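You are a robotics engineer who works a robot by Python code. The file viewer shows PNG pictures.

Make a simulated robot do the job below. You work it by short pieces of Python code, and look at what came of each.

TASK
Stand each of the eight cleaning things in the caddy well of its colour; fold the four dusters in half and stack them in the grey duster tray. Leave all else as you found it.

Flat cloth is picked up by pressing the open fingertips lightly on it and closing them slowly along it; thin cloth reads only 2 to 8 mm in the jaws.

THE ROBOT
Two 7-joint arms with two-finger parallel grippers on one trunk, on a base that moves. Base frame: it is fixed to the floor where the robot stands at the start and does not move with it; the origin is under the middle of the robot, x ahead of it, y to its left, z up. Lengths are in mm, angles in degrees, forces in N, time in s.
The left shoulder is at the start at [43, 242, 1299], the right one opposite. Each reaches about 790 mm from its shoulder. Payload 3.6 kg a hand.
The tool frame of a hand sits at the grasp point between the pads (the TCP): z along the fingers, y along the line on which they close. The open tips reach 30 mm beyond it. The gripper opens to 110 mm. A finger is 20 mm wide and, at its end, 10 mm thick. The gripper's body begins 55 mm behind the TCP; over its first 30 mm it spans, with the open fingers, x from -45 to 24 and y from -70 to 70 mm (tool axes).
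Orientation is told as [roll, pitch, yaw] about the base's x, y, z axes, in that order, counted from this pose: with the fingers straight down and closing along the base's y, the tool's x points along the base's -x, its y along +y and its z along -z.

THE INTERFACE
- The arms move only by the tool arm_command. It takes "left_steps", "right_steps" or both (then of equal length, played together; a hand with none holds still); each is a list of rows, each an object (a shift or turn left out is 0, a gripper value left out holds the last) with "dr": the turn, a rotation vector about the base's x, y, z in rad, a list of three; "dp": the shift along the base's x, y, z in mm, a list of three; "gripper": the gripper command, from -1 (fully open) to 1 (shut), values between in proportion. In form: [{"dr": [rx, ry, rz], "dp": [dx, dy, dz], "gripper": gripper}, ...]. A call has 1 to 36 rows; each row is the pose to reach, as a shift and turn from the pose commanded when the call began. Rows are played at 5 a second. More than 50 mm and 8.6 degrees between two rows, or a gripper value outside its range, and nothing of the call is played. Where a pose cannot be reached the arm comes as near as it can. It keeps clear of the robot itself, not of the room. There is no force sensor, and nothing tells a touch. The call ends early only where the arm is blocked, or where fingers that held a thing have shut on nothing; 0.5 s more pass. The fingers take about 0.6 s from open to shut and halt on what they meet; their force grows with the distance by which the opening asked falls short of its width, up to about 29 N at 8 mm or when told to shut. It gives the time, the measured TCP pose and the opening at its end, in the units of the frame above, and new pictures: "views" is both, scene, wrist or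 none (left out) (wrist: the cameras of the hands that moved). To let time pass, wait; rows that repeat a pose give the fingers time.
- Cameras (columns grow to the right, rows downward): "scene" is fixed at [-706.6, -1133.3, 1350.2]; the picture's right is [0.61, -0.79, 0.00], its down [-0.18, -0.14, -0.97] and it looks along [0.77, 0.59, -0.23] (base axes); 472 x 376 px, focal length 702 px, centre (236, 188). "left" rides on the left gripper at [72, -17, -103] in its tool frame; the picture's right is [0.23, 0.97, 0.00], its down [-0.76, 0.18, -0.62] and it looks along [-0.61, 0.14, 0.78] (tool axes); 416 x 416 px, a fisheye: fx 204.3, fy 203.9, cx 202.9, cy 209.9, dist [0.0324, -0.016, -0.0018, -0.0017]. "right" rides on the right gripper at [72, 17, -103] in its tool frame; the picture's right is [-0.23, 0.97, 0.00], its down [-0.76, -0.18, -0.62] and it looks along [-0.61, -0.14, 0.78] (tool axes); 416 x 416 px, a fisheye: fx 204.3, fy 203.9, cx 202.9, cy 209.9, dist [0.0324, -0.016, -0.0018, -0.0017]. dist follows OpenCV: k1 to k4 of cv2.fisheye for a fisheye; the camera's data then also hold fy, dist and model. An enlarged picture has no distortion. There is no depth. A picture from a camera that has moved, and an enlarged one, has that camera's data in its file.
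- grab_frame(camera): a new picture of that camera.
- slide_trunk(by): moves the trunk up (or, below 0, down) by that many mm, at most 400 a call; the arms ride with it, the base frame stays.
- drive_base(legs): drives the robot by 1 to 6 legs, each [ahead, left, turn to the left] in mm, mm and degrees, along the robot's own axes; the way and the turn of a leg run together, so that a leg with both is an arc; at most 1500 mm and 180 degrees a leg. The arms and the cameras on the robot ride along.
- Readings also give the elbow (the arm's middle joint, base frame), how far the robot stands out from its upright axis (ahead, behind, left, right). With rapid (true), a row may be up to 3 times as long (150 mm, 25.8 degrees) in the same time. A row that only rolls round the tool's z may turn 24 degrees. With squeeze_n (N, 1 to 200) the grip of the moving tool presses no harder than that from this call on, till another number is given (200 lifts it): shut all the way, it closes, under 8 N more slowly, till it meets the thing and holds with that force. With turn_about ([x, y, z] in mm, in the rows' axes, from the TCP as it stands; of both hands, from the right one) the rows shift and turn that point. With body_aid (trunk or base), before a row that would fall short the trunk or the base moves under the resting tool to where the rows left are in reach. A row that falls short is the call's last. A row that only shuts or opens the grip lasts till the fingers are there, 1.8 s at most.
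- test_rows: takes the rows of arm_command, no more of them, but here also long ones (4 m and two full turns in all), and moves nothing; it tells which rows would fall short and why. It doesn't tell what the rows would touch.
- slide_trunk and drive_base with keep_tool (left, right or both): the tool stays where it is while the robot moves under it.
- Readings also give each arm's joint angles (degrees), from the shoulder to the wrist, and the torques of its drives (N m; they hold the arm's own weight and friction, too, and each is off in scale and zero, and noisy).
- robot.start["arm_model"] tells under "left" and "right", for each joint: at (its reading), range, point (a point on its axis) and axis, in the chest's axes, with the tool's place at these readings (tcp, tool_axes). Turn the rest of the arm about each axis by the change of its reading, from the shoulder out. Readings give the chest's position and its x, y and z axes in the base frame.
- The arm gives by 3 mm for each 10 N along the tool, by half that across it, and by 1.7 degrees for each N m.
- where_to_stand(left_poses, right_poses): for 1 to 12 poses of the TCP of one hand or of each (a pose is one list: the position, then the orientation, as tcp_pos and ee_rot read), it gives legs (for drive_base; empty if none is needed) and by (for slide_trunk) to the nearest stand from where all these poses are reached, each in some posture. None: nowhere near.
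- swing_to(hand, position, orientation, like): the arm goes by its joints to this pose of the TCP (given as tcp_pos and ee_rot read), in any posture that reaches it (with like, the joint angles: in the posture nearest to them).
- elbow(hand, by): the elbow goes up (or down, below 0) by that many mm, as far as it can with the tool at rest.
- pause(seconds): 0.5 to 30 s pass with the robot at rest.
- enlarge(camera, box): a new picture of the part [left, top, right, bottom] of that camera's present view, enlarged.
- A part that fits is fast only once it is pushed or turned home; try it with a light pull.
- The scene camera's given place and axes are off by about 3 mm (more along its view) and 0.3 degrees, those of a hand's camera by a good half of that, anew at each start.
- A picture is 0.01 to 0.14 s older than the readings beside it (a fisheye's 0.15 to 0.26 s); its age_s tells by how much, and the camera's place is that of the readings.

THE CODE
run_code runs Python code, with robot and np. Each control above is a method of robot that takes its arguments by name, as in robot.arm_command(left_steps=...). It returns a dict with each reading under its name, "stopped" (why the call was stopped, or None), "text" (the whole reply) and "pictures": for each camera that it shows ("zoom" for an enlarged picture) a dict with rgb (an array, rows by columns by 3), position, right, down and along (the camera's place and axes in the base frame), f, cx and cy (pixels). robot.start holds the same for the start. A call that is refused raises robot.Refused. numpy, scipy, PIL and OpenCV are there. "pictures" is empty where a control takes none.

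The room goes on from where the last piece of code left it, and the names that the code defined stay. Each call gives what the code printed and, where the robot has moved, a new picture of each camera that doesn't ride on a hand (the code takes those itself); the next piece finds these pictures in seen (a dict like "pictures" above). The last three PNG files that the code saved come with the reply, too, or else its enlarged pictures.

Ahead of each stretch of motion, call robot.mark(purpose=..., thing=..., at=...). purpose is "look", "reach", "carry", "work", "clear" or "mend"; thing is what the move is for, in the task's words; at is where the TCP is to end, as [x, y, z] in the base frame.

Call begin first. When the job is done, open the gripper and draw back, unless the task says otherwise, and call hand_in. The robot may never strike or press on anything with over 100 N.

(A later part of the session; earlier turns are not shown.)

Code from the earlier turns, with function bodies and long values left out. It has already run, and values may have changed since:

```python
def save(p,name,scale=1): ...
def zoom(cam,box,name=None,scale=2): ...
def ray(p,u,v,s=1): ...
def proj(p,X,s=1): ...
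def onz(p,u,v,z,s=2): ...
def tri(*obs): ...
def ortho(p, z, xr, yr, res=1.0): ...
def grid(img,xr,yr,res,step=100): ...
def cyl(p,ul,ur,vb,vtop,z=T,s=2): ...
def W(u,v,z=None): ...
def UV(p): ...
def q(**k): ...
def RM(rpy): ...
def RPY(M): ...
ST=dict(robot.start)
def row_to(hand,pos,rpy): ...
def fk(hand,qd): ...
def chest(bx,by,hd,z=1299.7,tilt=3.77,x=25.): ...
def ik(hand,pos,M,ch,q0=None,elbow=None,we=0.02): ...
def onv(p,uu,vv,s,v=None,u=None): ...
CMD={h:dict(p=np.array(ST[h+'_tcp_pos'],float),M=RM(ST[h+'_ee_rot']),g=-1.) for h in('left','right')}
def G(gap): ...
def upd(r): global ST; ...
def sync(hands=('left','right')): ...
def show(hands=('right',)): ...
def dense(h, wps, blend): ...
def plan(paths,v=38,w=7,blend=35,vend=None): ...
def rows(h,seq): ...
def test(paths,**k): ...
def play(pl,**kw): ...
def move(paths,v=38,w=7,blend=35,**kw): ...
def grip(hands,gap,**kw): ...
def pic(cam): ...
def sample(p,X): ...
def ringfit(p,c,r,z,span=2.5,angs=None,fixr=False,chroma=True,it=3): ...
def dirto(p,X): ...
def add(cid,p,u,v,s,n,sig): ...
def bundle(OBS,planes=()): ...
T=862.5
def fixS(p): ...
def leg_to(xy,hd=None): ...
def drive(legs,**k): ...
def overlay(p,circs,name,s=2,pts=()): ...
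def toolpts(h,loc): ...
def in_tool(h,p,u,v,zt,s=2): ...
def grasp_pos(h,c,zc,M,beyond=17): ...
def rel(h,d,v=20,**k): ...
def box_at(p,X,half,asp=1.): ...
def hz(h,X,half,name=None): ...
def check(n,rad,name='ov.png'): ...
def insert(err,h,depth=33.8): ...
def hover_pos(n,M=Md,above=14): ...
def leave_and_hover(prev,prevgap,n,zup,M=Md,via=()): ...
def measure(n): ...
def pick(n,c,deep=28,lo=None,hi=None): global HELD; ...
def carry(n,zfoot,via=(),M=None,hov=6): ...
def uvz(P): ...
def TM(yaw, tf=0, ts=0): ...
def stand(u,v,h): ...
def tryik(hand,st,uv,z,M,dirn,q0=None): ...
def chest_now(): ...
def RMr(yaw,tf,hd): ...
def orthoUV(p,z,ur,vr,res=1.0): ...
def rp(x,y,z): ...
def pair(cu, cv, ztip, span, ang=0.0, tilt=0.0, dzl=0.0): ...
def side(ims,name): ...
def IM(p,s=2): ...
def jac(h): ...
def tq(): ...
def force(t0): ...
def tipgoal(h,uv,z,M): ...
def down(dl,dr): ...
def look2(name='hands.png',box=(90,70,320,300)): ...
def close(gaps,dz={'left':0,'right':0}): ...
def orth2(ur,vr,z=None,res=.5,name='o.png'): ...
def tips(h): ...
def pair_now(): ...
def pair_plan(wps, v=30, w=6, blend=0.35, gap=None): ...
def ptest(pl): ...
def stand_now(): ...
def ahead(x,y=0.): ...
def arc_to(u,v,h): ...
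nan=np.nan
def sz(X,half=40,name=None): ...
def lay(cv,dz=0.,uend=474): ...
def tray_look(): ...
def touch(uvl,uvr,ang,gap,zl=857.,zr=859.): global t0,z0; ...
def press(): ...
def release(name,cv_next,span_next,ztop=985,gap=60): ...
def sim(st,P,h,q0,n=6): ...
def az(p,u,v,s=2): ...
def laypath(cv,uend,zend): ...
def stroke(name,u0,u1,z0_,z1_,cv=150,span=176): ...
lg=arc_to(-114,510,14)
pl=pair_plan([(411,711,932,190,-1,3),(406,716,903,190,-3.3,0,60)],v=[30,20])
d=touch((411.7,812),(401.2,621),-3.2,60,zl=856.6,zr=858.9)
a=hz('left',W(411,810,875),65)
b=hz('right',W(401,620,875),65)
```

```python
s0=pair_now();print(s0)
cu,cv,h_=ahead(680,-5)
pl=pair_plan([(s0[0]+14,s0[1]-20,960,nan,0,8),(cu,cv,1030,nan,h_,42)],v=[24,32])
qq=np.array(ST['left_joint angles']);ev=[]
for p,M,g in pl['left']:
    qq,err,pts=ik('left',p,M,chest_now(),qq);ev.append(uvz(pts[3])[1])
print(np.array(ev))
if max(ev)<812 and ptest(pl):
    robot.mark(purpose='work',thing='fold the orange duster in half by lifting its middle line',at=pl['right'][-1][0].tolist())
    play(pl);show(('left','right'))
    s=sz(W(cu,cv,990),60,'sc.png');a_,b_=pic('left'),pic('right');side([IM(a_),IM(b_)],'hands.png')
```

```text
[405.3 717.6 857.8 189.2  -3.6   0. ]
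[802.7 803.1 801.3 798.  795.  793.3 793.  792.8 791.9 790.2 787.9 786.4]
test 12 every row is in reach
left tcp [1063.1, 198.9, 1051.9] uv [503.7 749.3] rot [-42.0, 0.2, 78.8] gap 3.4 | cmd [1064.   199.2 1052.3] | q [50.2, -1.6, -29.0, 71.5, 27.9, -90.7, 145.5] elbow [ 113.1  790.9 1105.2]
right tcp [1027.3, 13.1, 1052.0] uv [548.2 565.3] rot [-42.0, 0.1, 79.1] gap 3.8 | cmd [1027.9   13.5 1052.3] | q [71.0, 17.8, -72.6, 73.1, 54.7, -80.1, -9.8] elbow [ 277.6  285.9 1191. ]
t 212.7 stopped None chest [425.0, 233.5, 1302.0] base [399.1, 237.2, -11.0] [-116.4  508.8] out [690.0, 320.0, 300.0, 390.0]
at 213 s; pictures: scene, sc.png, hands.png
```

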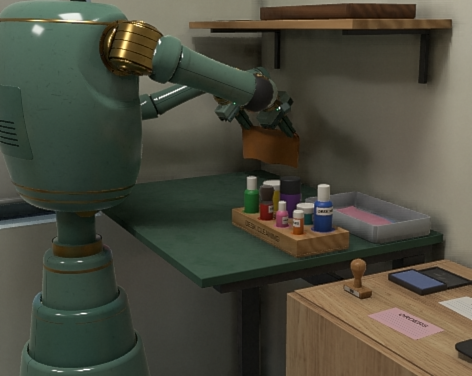

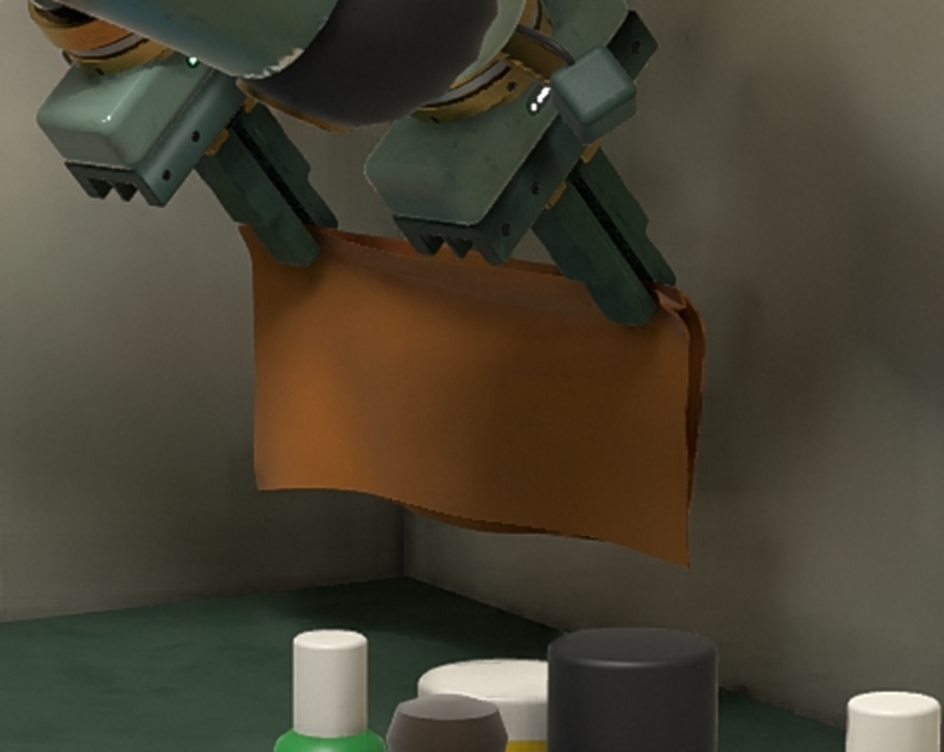

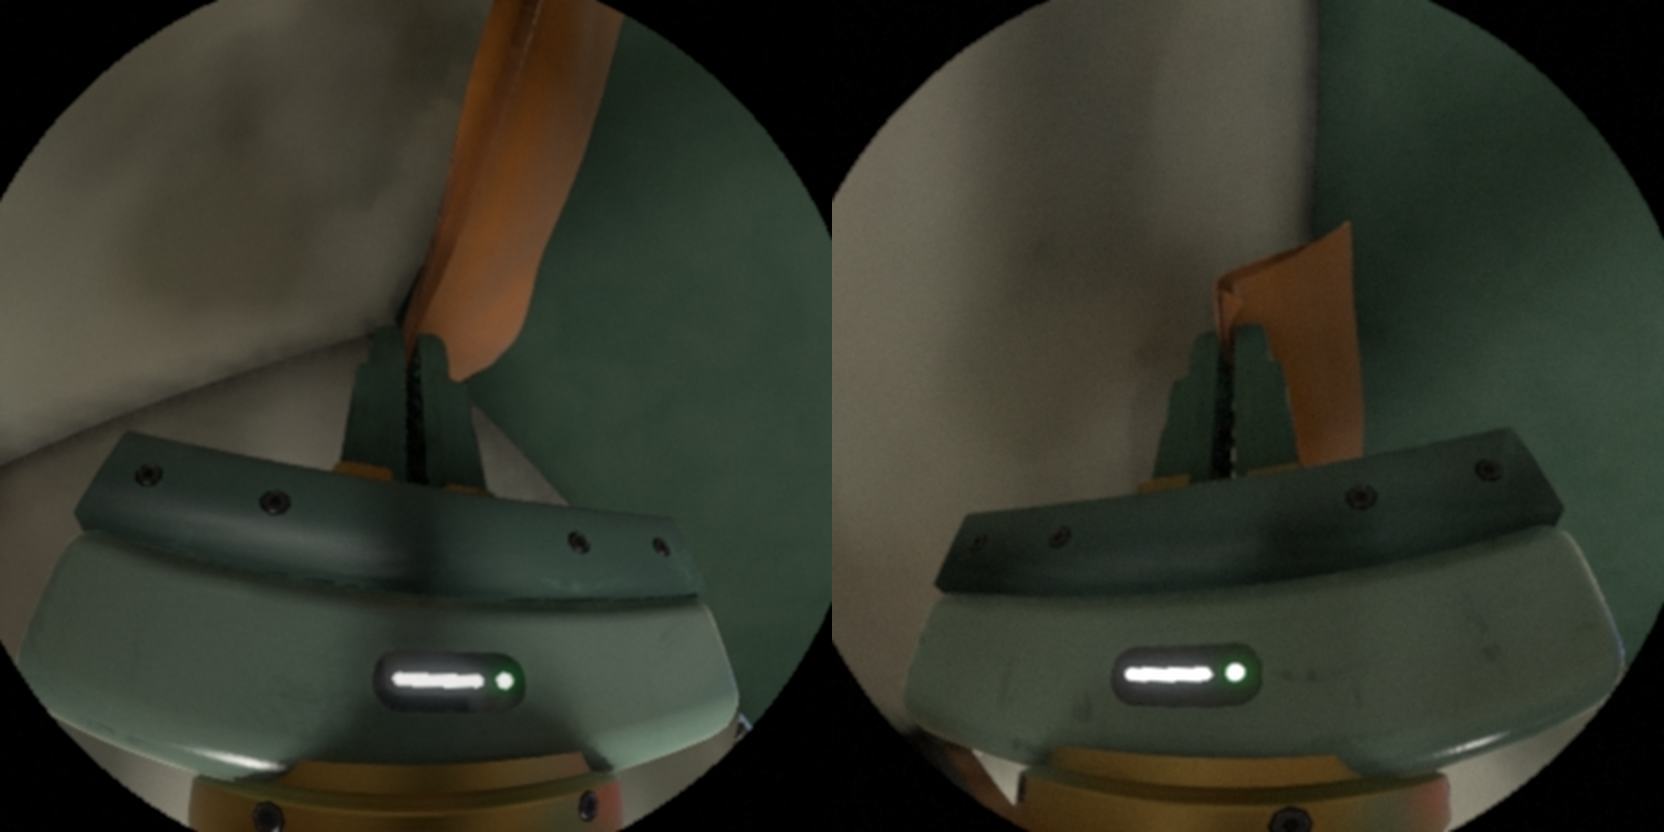

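```python
lg=arc_to(-121,153,0);print(lg)
robot.mark(purpose='carry',thing='orange duster to the grey tray',at=pair(560,148,1030,189,0,42)['right'][0].tolist())
drive([lg]);print(stand_now(),pair_now())
s=sz(W(550,130,960),70,'sc.png');a_,b_=pic('left'),pic('right');side([IM(a_),IM(b_)],'hands.png')
side([grid(orthoUV(p,905,(400,660),(-30,340),.5),(400,660),(-30,340),.5,50) for p in(a_,b_)],'o.png')
```

```text
[-46.53580176581086, -353.56175923730166, -13.5]
[-118.5  159.5    0. ] [ 557.9  150.5 1029.5  189.6   -0.2   42. ]
at 216 s; pictures: scene, sc.png, hands.png, o.png
```

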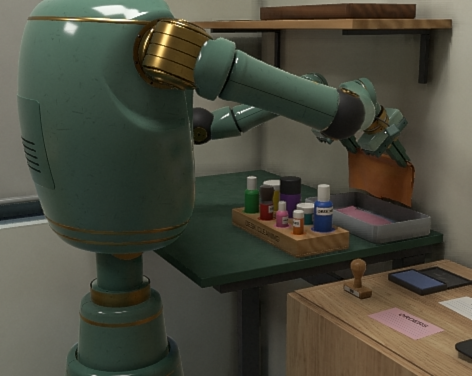

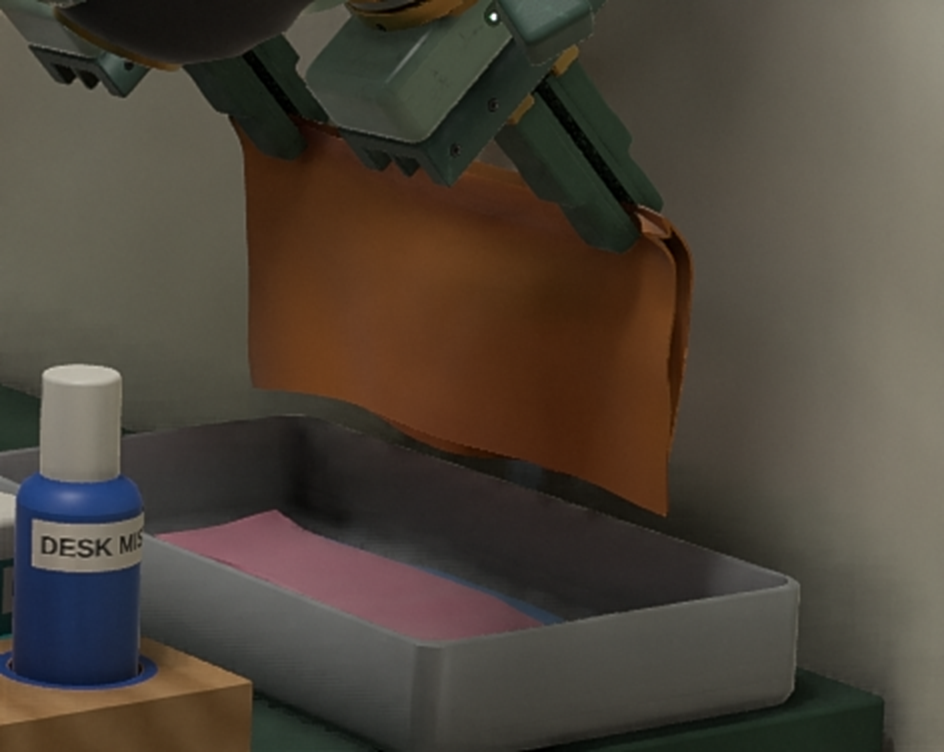

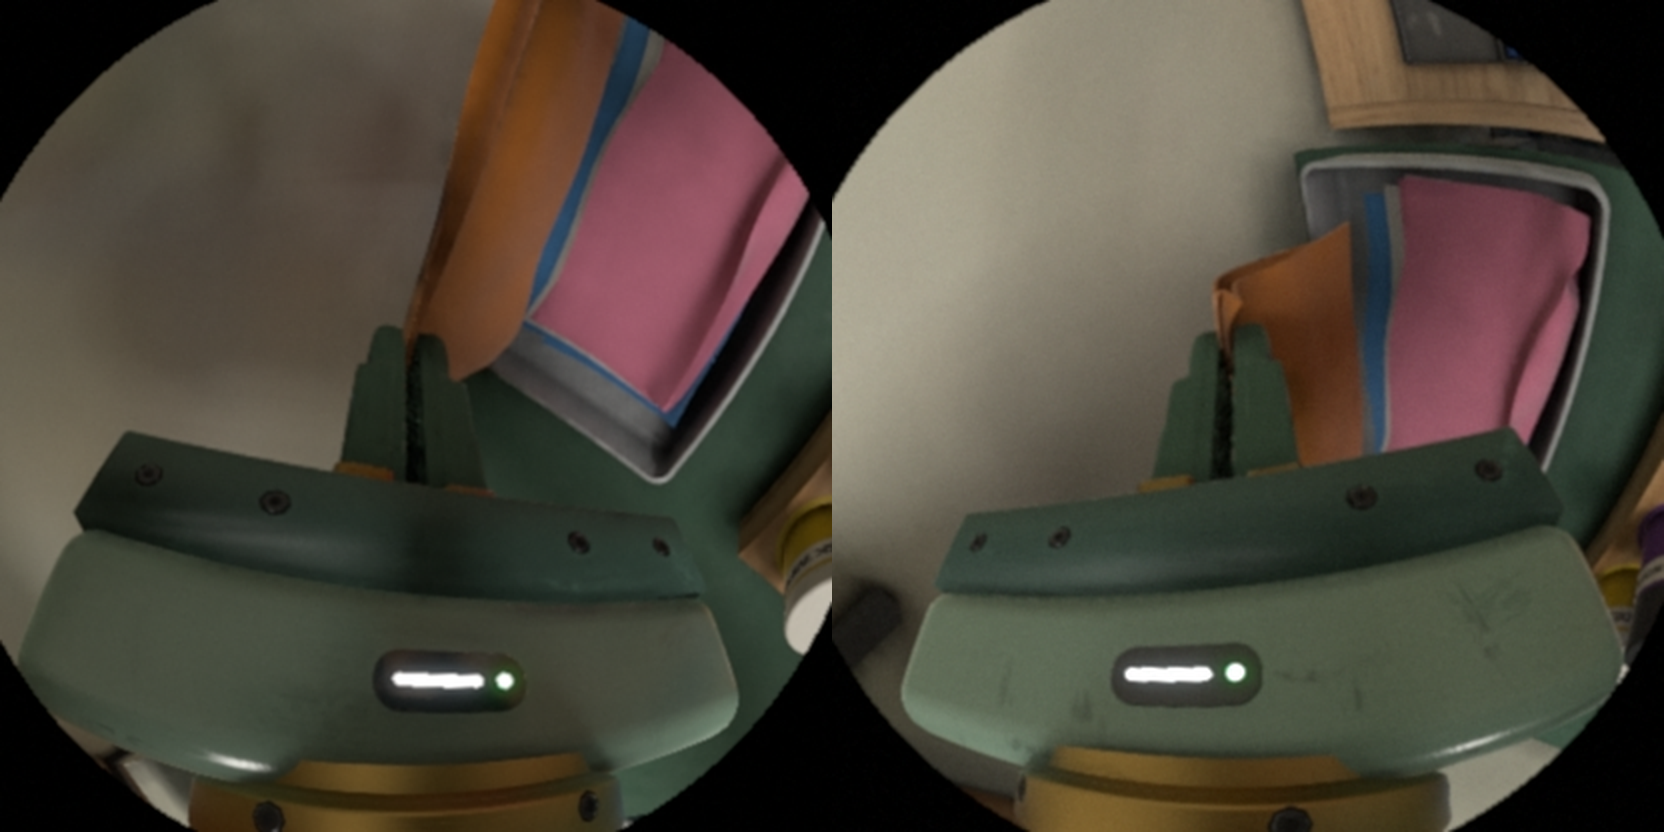

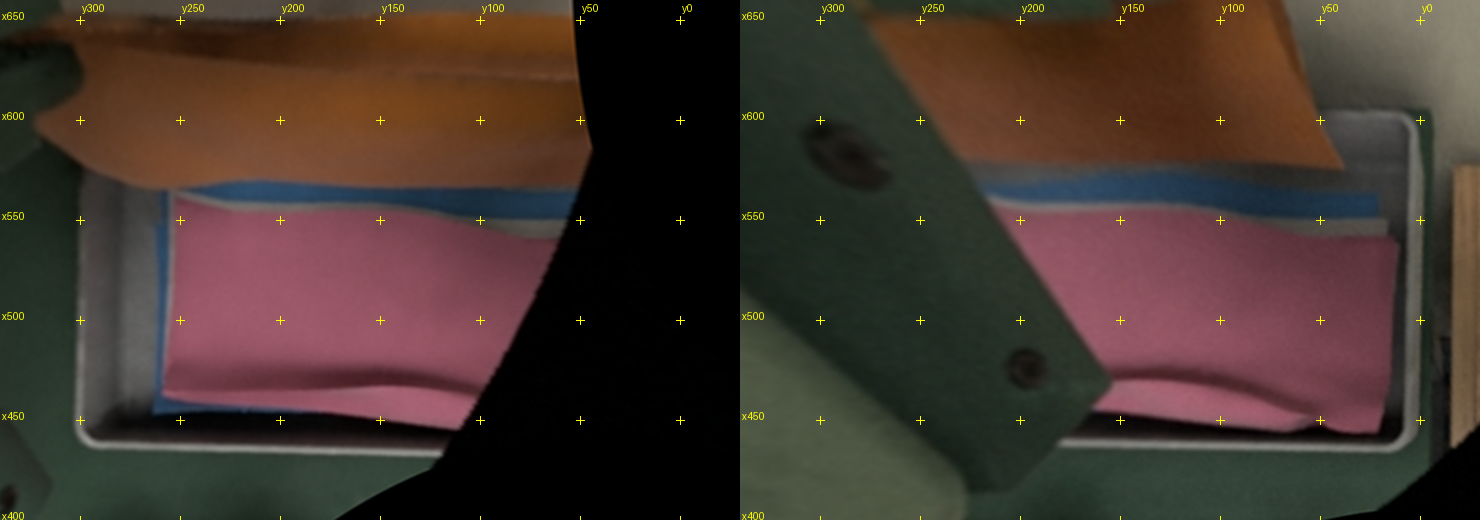

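```python
cv=146
wp=[(620,cv,1022,nan,0,50),(621,cv,978,nan,0,53),(600,cv,975,nan,0,49),(568,cv,964,nan,0,43),(543,cv,937,nan,0,38),(530,cv,902,nan,0,34),(504,cv,896,nan,0,30),(490,cv,899,nan,0,28)]
pl=pair_plan(wp,v=[25,18,16,16,16,16,14,10])
if ptest(pl):
    robot.mark(purpose='carry',thing='lay the folded orange duster on the stack in the grey tray',at=pl['right'][-1][0].tolist())
    play(pl);show(('left','right'));tray_look()
```

```text
test 17 every row is in reach
left tcp [826.1, -253.9, 925.8] uv [475.9 238.9] rot [-28.2, -0.2, 65.3] gap 3.4 | cmd [ 826.9 -252.2  925.5] | q [40.5, -2.2, -30.3, 67.7, 29.4, -91.0, 146.4] elbow [ 130.1  372.6 1066.9]
right tcp [747.8, -425.8, 926.0] uv [475.9  50.1] rot [-27.8, -0.1, 65.6] gap 3.8 | cmd [ 748.3 -424.8  925.5] | q [61.2, 17.9, -75.3, 70.4, 58.9, -78.2, -11.5] elbow [ 186.2 -152.6 1143.9]
t 220.9 stopped None chest [272.7, -90.5, 1302.2] base [252.5, -79.4, -24.5] [-118.5  159.9] out [620.0, 300.0, 300.0, 390.0]
at 221 s; pictures: scene, sc.png, hands.png, o.png
```

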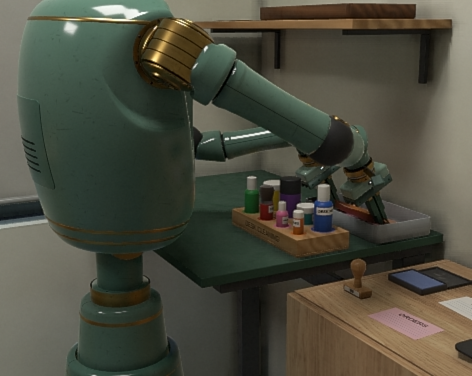

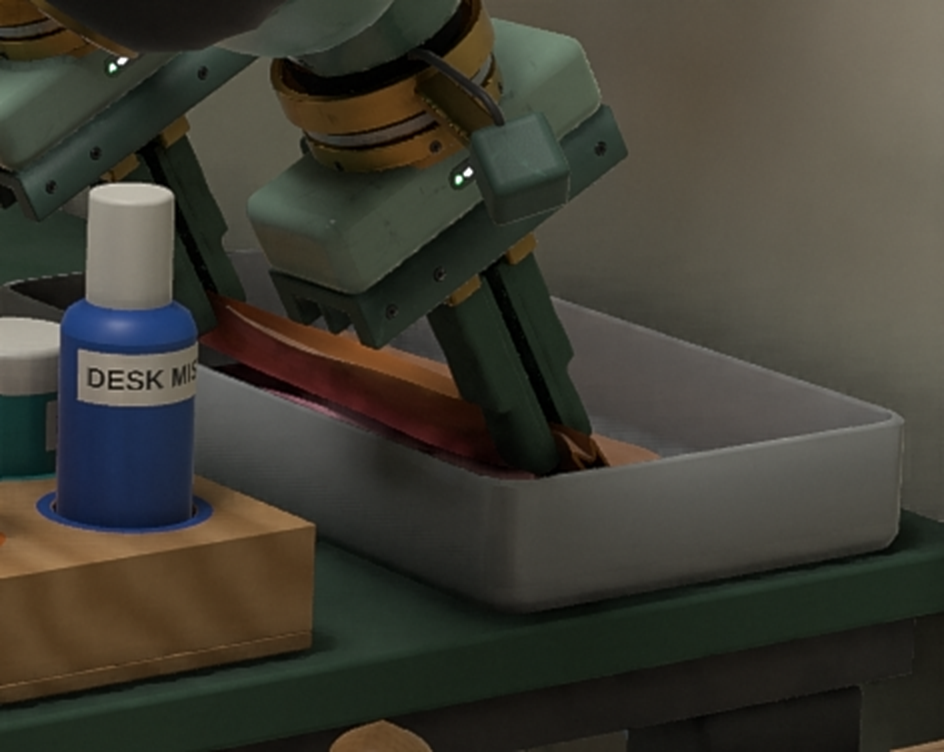

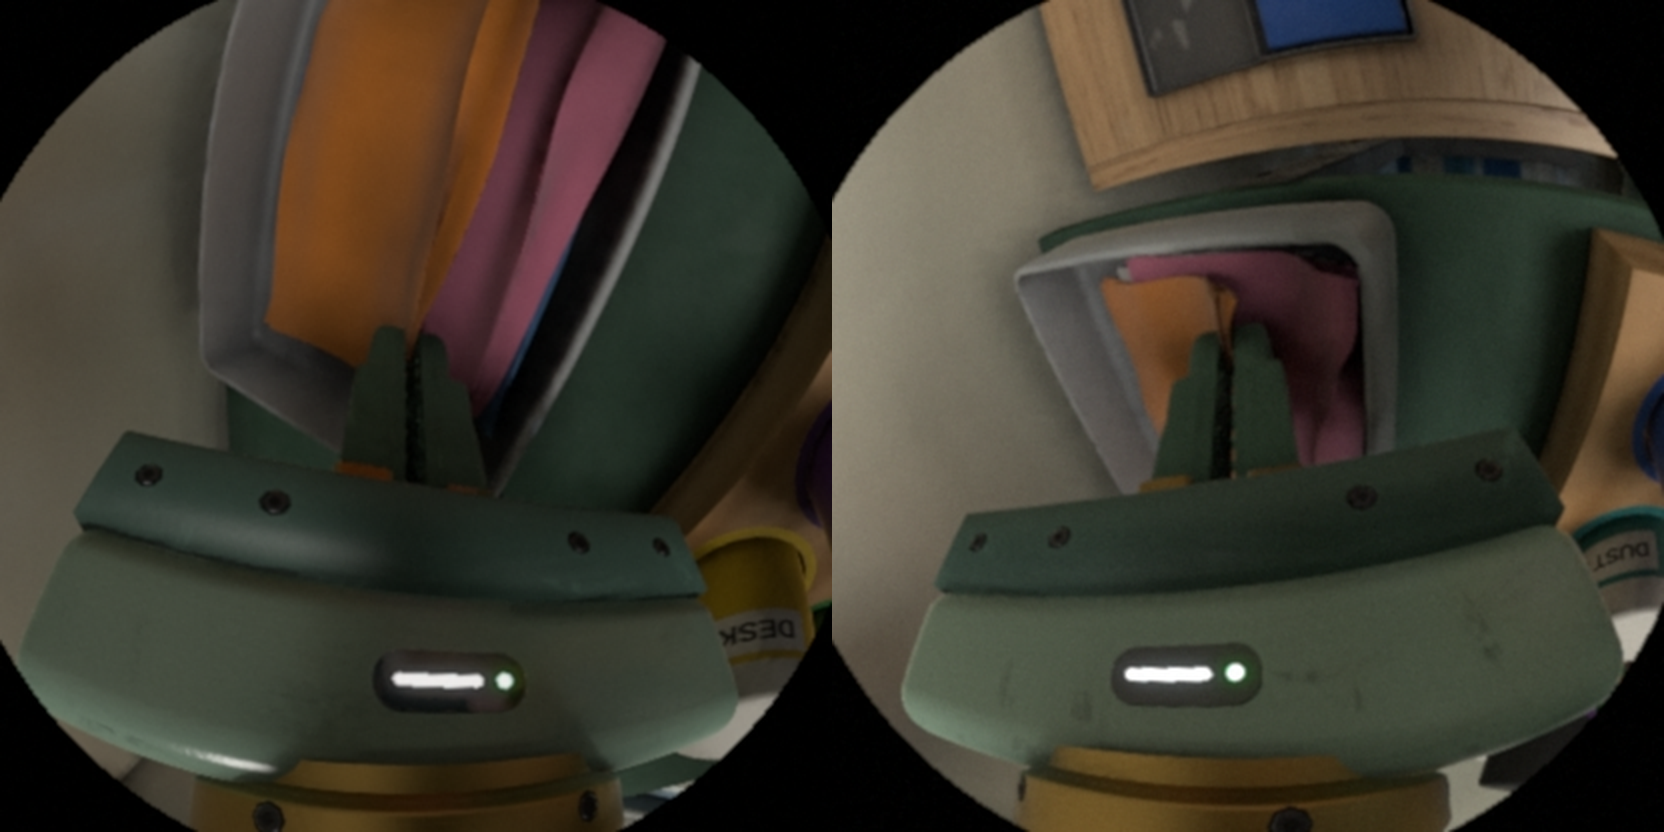

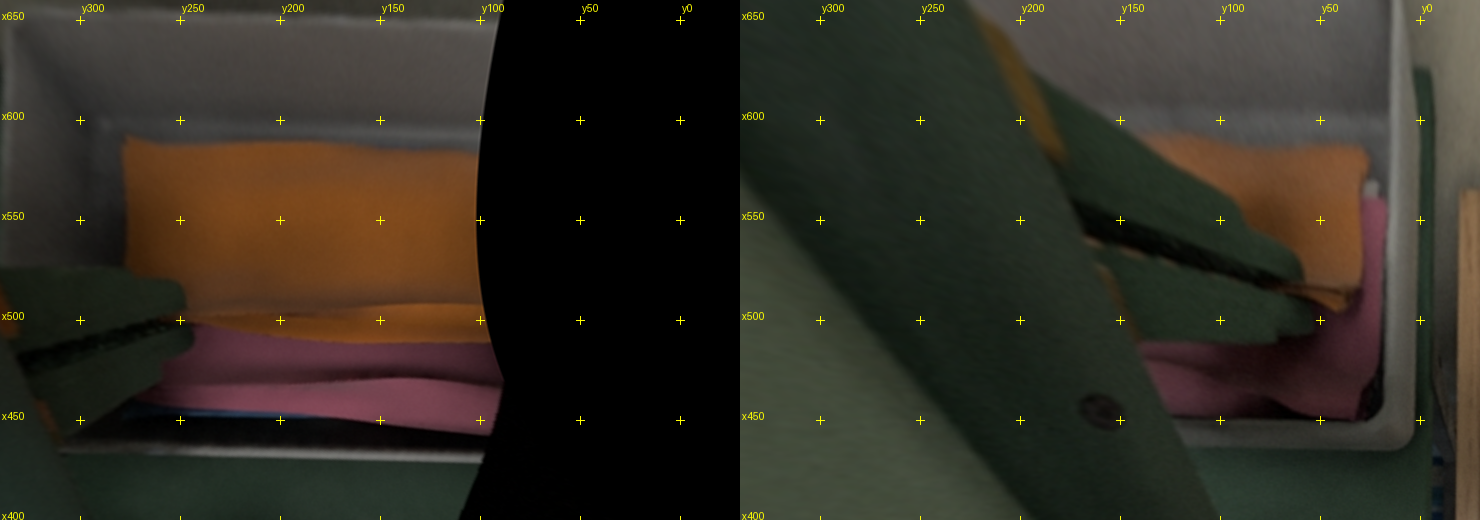

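```python
import inspect
show(('left','right'))
print(pair_now())
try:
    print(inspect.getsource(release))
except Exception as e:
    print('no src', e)
pl=pair_plan([(486,146,930,nan,0,26,17),(478,150,1000,200,0,22,110)],v=[14,26])
print(type(pl))
print(ptest(pl))
```

```text
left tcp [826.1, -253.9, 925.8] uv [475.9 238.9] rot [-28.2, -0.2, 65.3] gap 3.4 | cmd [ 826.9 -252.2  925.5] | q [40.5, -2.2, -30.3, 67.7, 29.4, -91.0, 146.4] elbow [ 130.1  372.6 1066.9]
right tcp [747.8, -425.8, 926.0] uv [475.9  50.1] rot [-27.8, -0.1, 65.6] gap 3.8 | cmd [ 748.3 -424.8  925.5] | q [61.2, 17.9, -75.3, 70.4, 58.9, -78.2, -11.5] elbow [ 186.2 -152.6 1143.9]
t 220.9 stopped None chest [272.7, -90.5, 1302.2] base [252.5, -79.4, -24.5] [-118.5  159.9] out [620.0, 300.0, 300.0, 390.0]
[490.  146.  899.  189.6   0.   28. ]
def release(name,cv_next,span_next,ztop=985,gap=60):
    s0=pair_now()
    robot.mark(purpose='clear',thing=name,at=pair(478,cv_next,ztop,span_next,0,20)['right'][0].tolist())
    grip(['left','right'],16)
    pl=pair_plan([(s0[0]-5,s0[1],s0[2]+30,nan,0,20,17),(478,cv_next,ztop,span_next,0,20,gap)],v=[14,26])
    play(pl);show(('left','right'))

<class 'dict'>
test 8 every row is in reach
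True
at 221 s; pictures: scene
```

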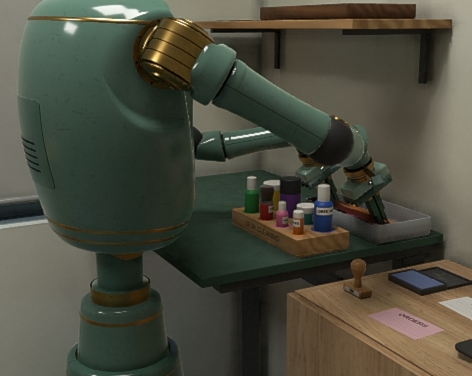

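```python
robot.mark(purpose='clear',thing='orange duster',at=pair(478,150,1020,200,0,20)['right'][0].tolist())
grip(['left','right'],16)
s0=pair_now()
pl=pair_plan([(s0[0]-5,s0[1],s0[2]+32,nan,0,22,17),(478,150,1020,200,0,20,110)],v=[14,26])
play(pl);show(('left','right'))
tray_look()
```

```text
left tcp [822.8, -242.1, 1048.7] uv [468.  248.3] rot [-20.2, -0.3, 65.5] gap 110.0 | cmd [ 823.3 -240.5 1048.2] | q [47.8, -10.5, -15.2, 76.8, 42.6, -128.7, 153.5] elbow [ 157.   335.4 1101.1]
right tcp [739.7, -423.6, 1049.0] uv [467.6  48.7] rot [-20.0, -0.3, 65.5] gap 110.0 | cmd [ 740.4 -422.5 1048.2] | q [72.2, 20.2, -69.5, 78.7, 84.2, -103.3, -4.9] elbow [ 209.  -166.5 1200. ]
t 223.5 stopped None chest [272.8, -90.5, 1301.7] base [252.5, -79.4, -24.5] [-118.5  159.9] out [660.0, 300.0, 300.0, 400.0]
at 223 s; pictures: scene, sc.png, hands.png, o.png
```

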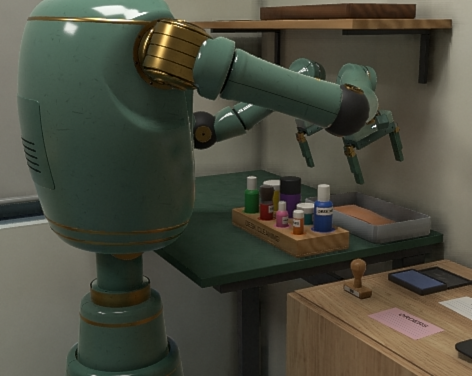

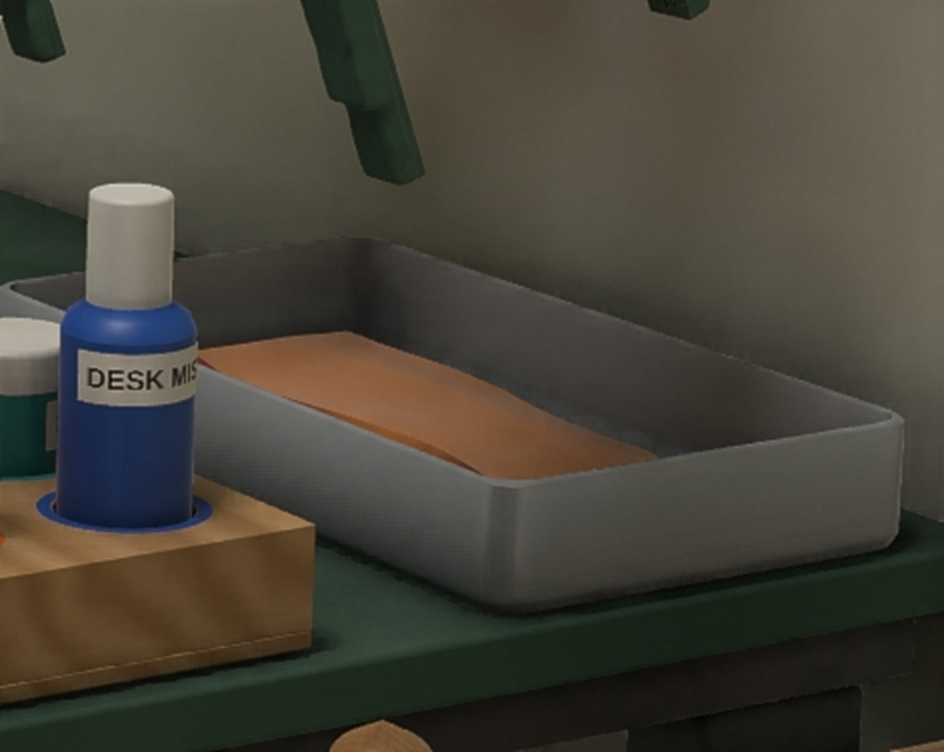

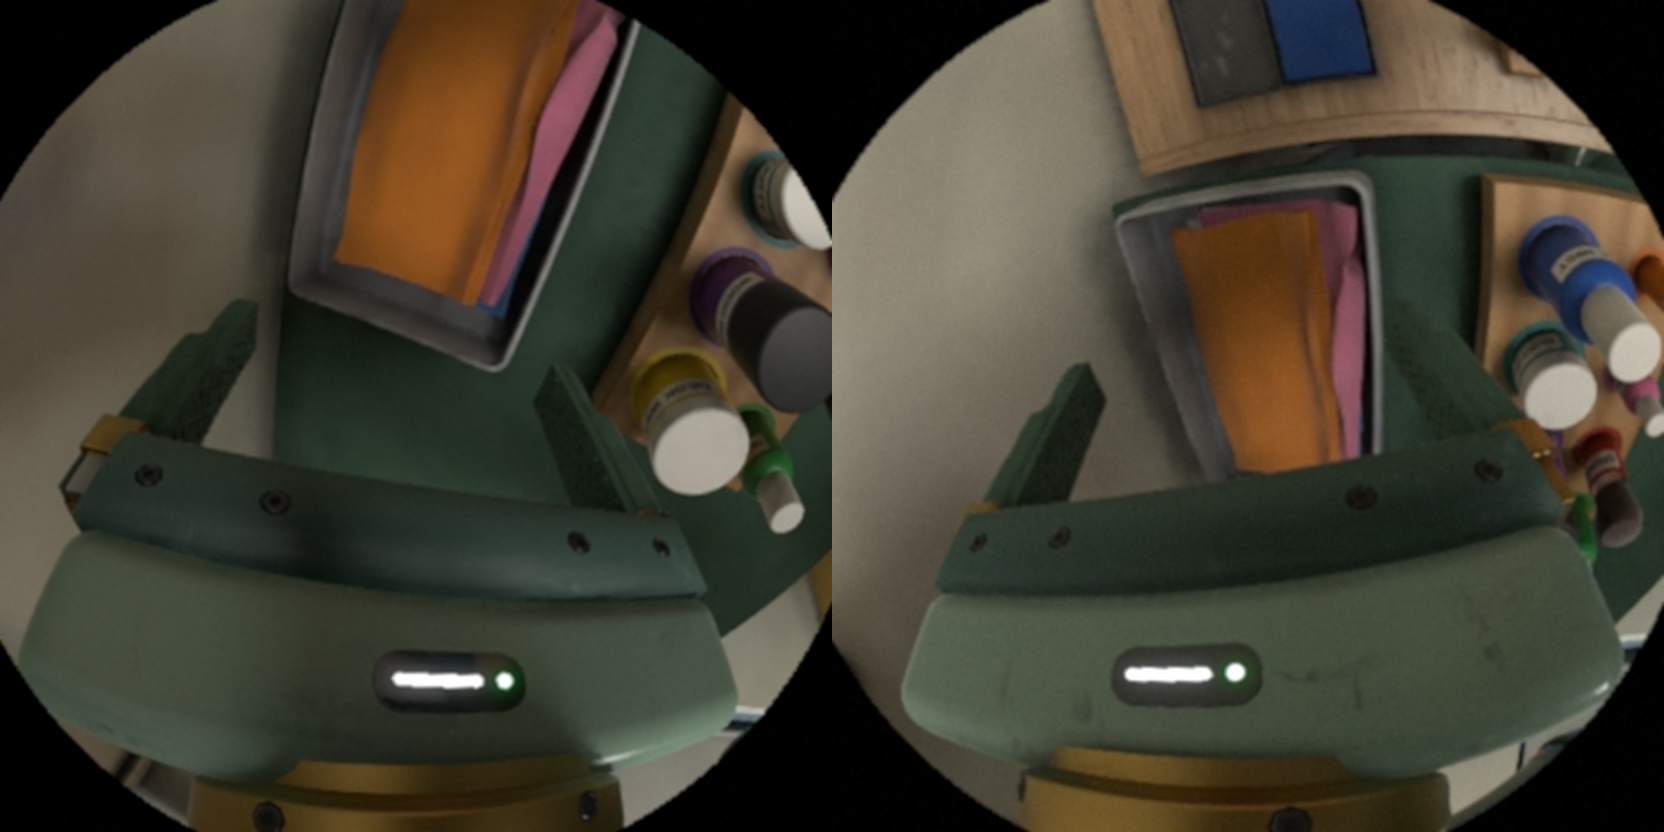

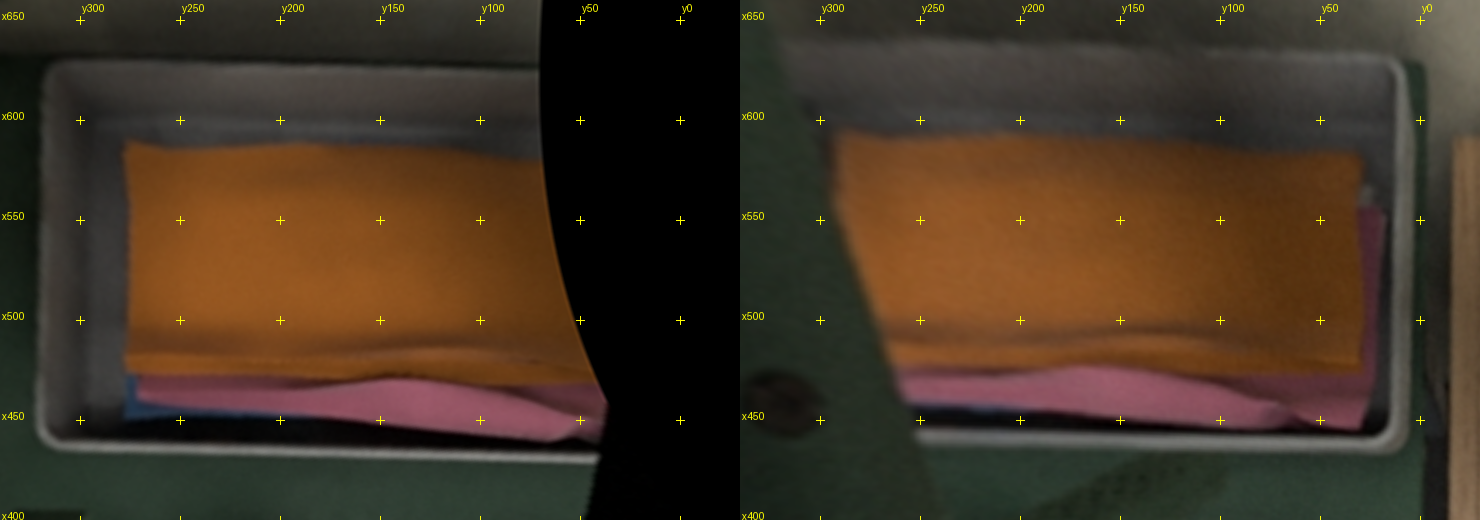

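```python
a=hz('left',W(500,200,885),70);b=hz('right',W(500,90,885),70)
side([IM(a),IM(b)],'z1.png')
a=hz('left',W(310,220,920),70);b=hz('right',W(300,90,920),70)
side([IM(a),IM(b)],'z2.png')
s=sz(W(330,150,920),75,'sc.png')
```

```text
at 223 s; pictures: z1.png, z2.png, sc.png
```

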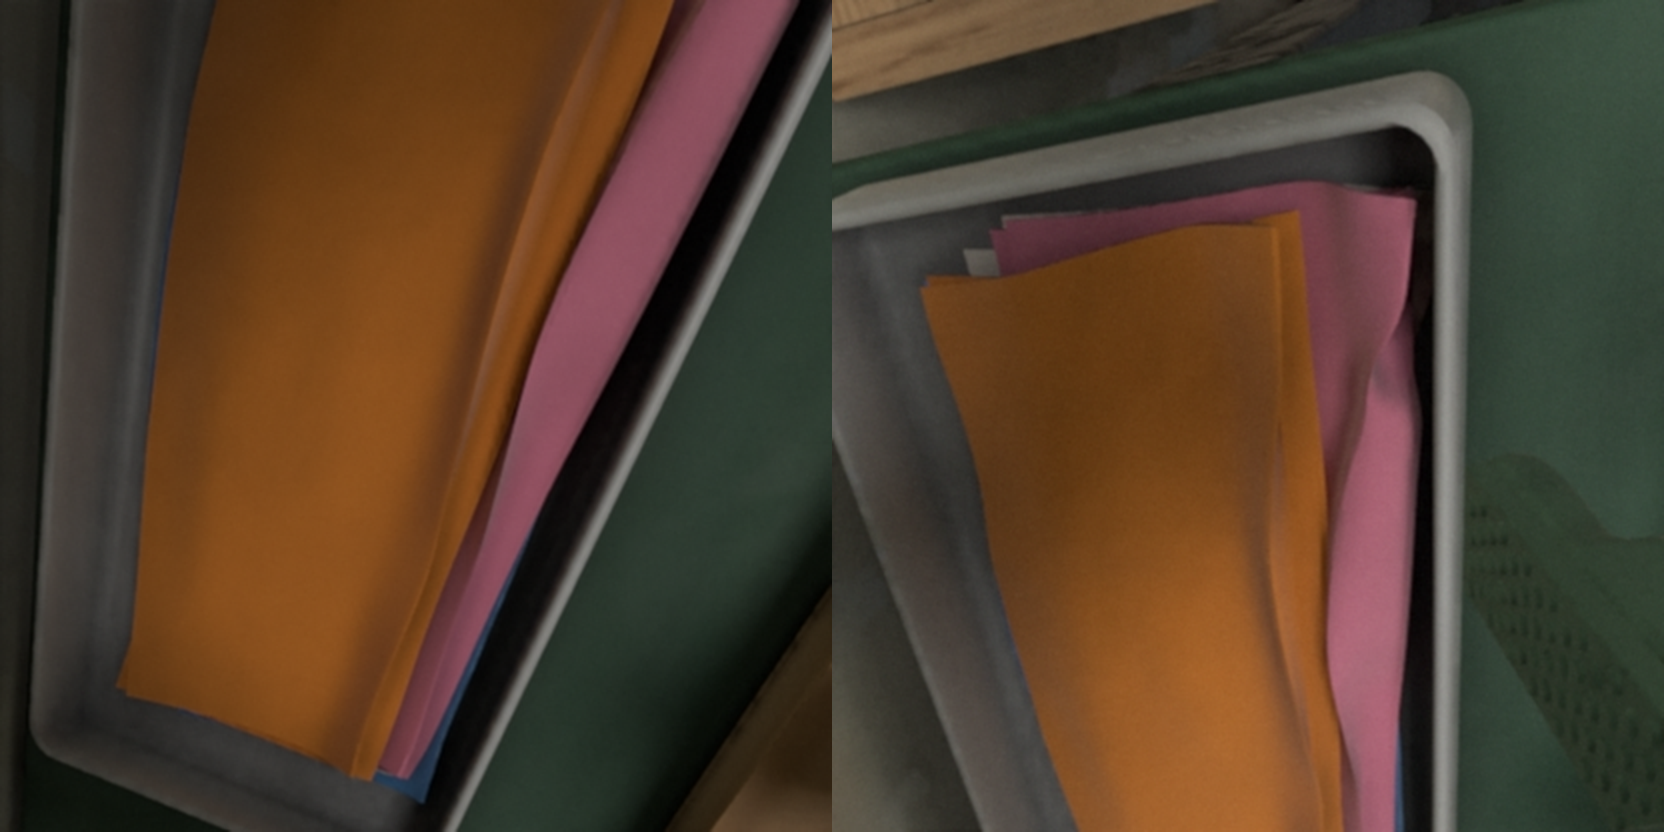

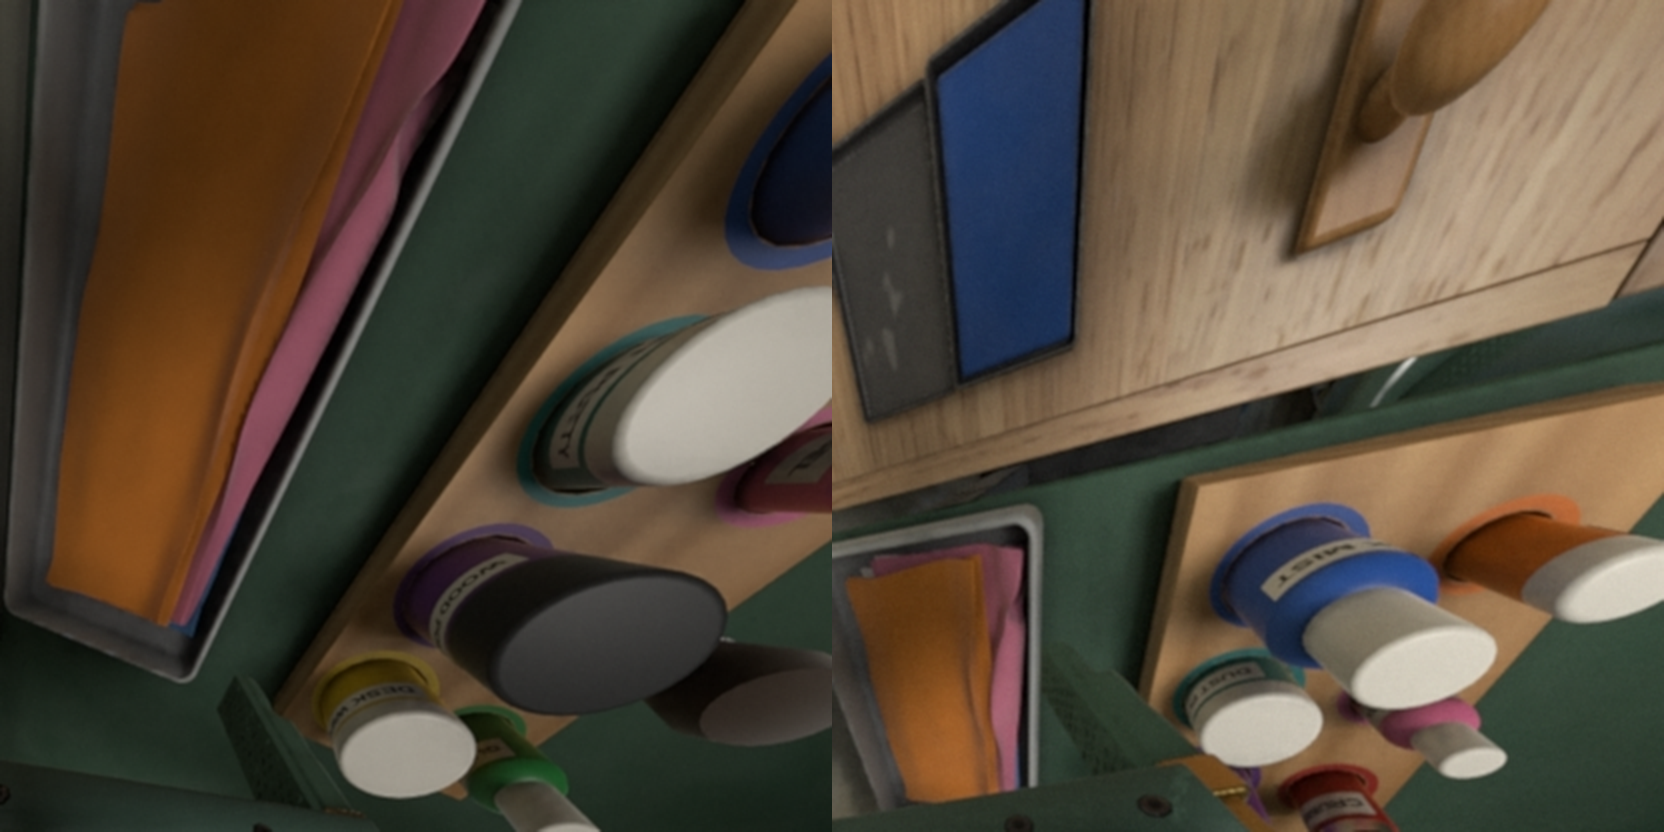

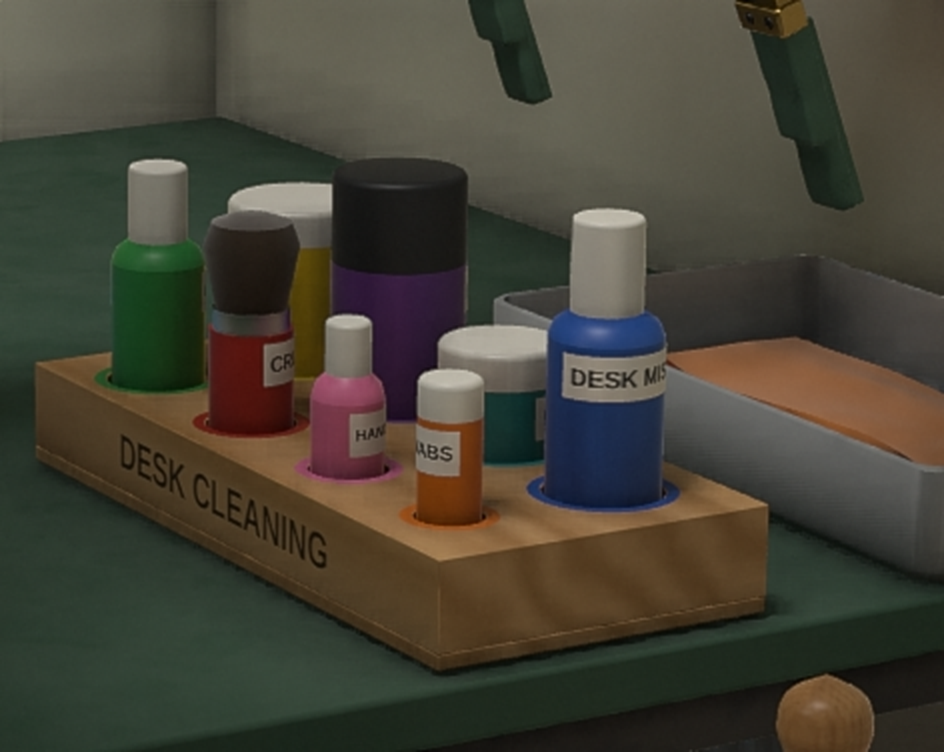

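Request:
hand_in()

```text
Handed in.
```

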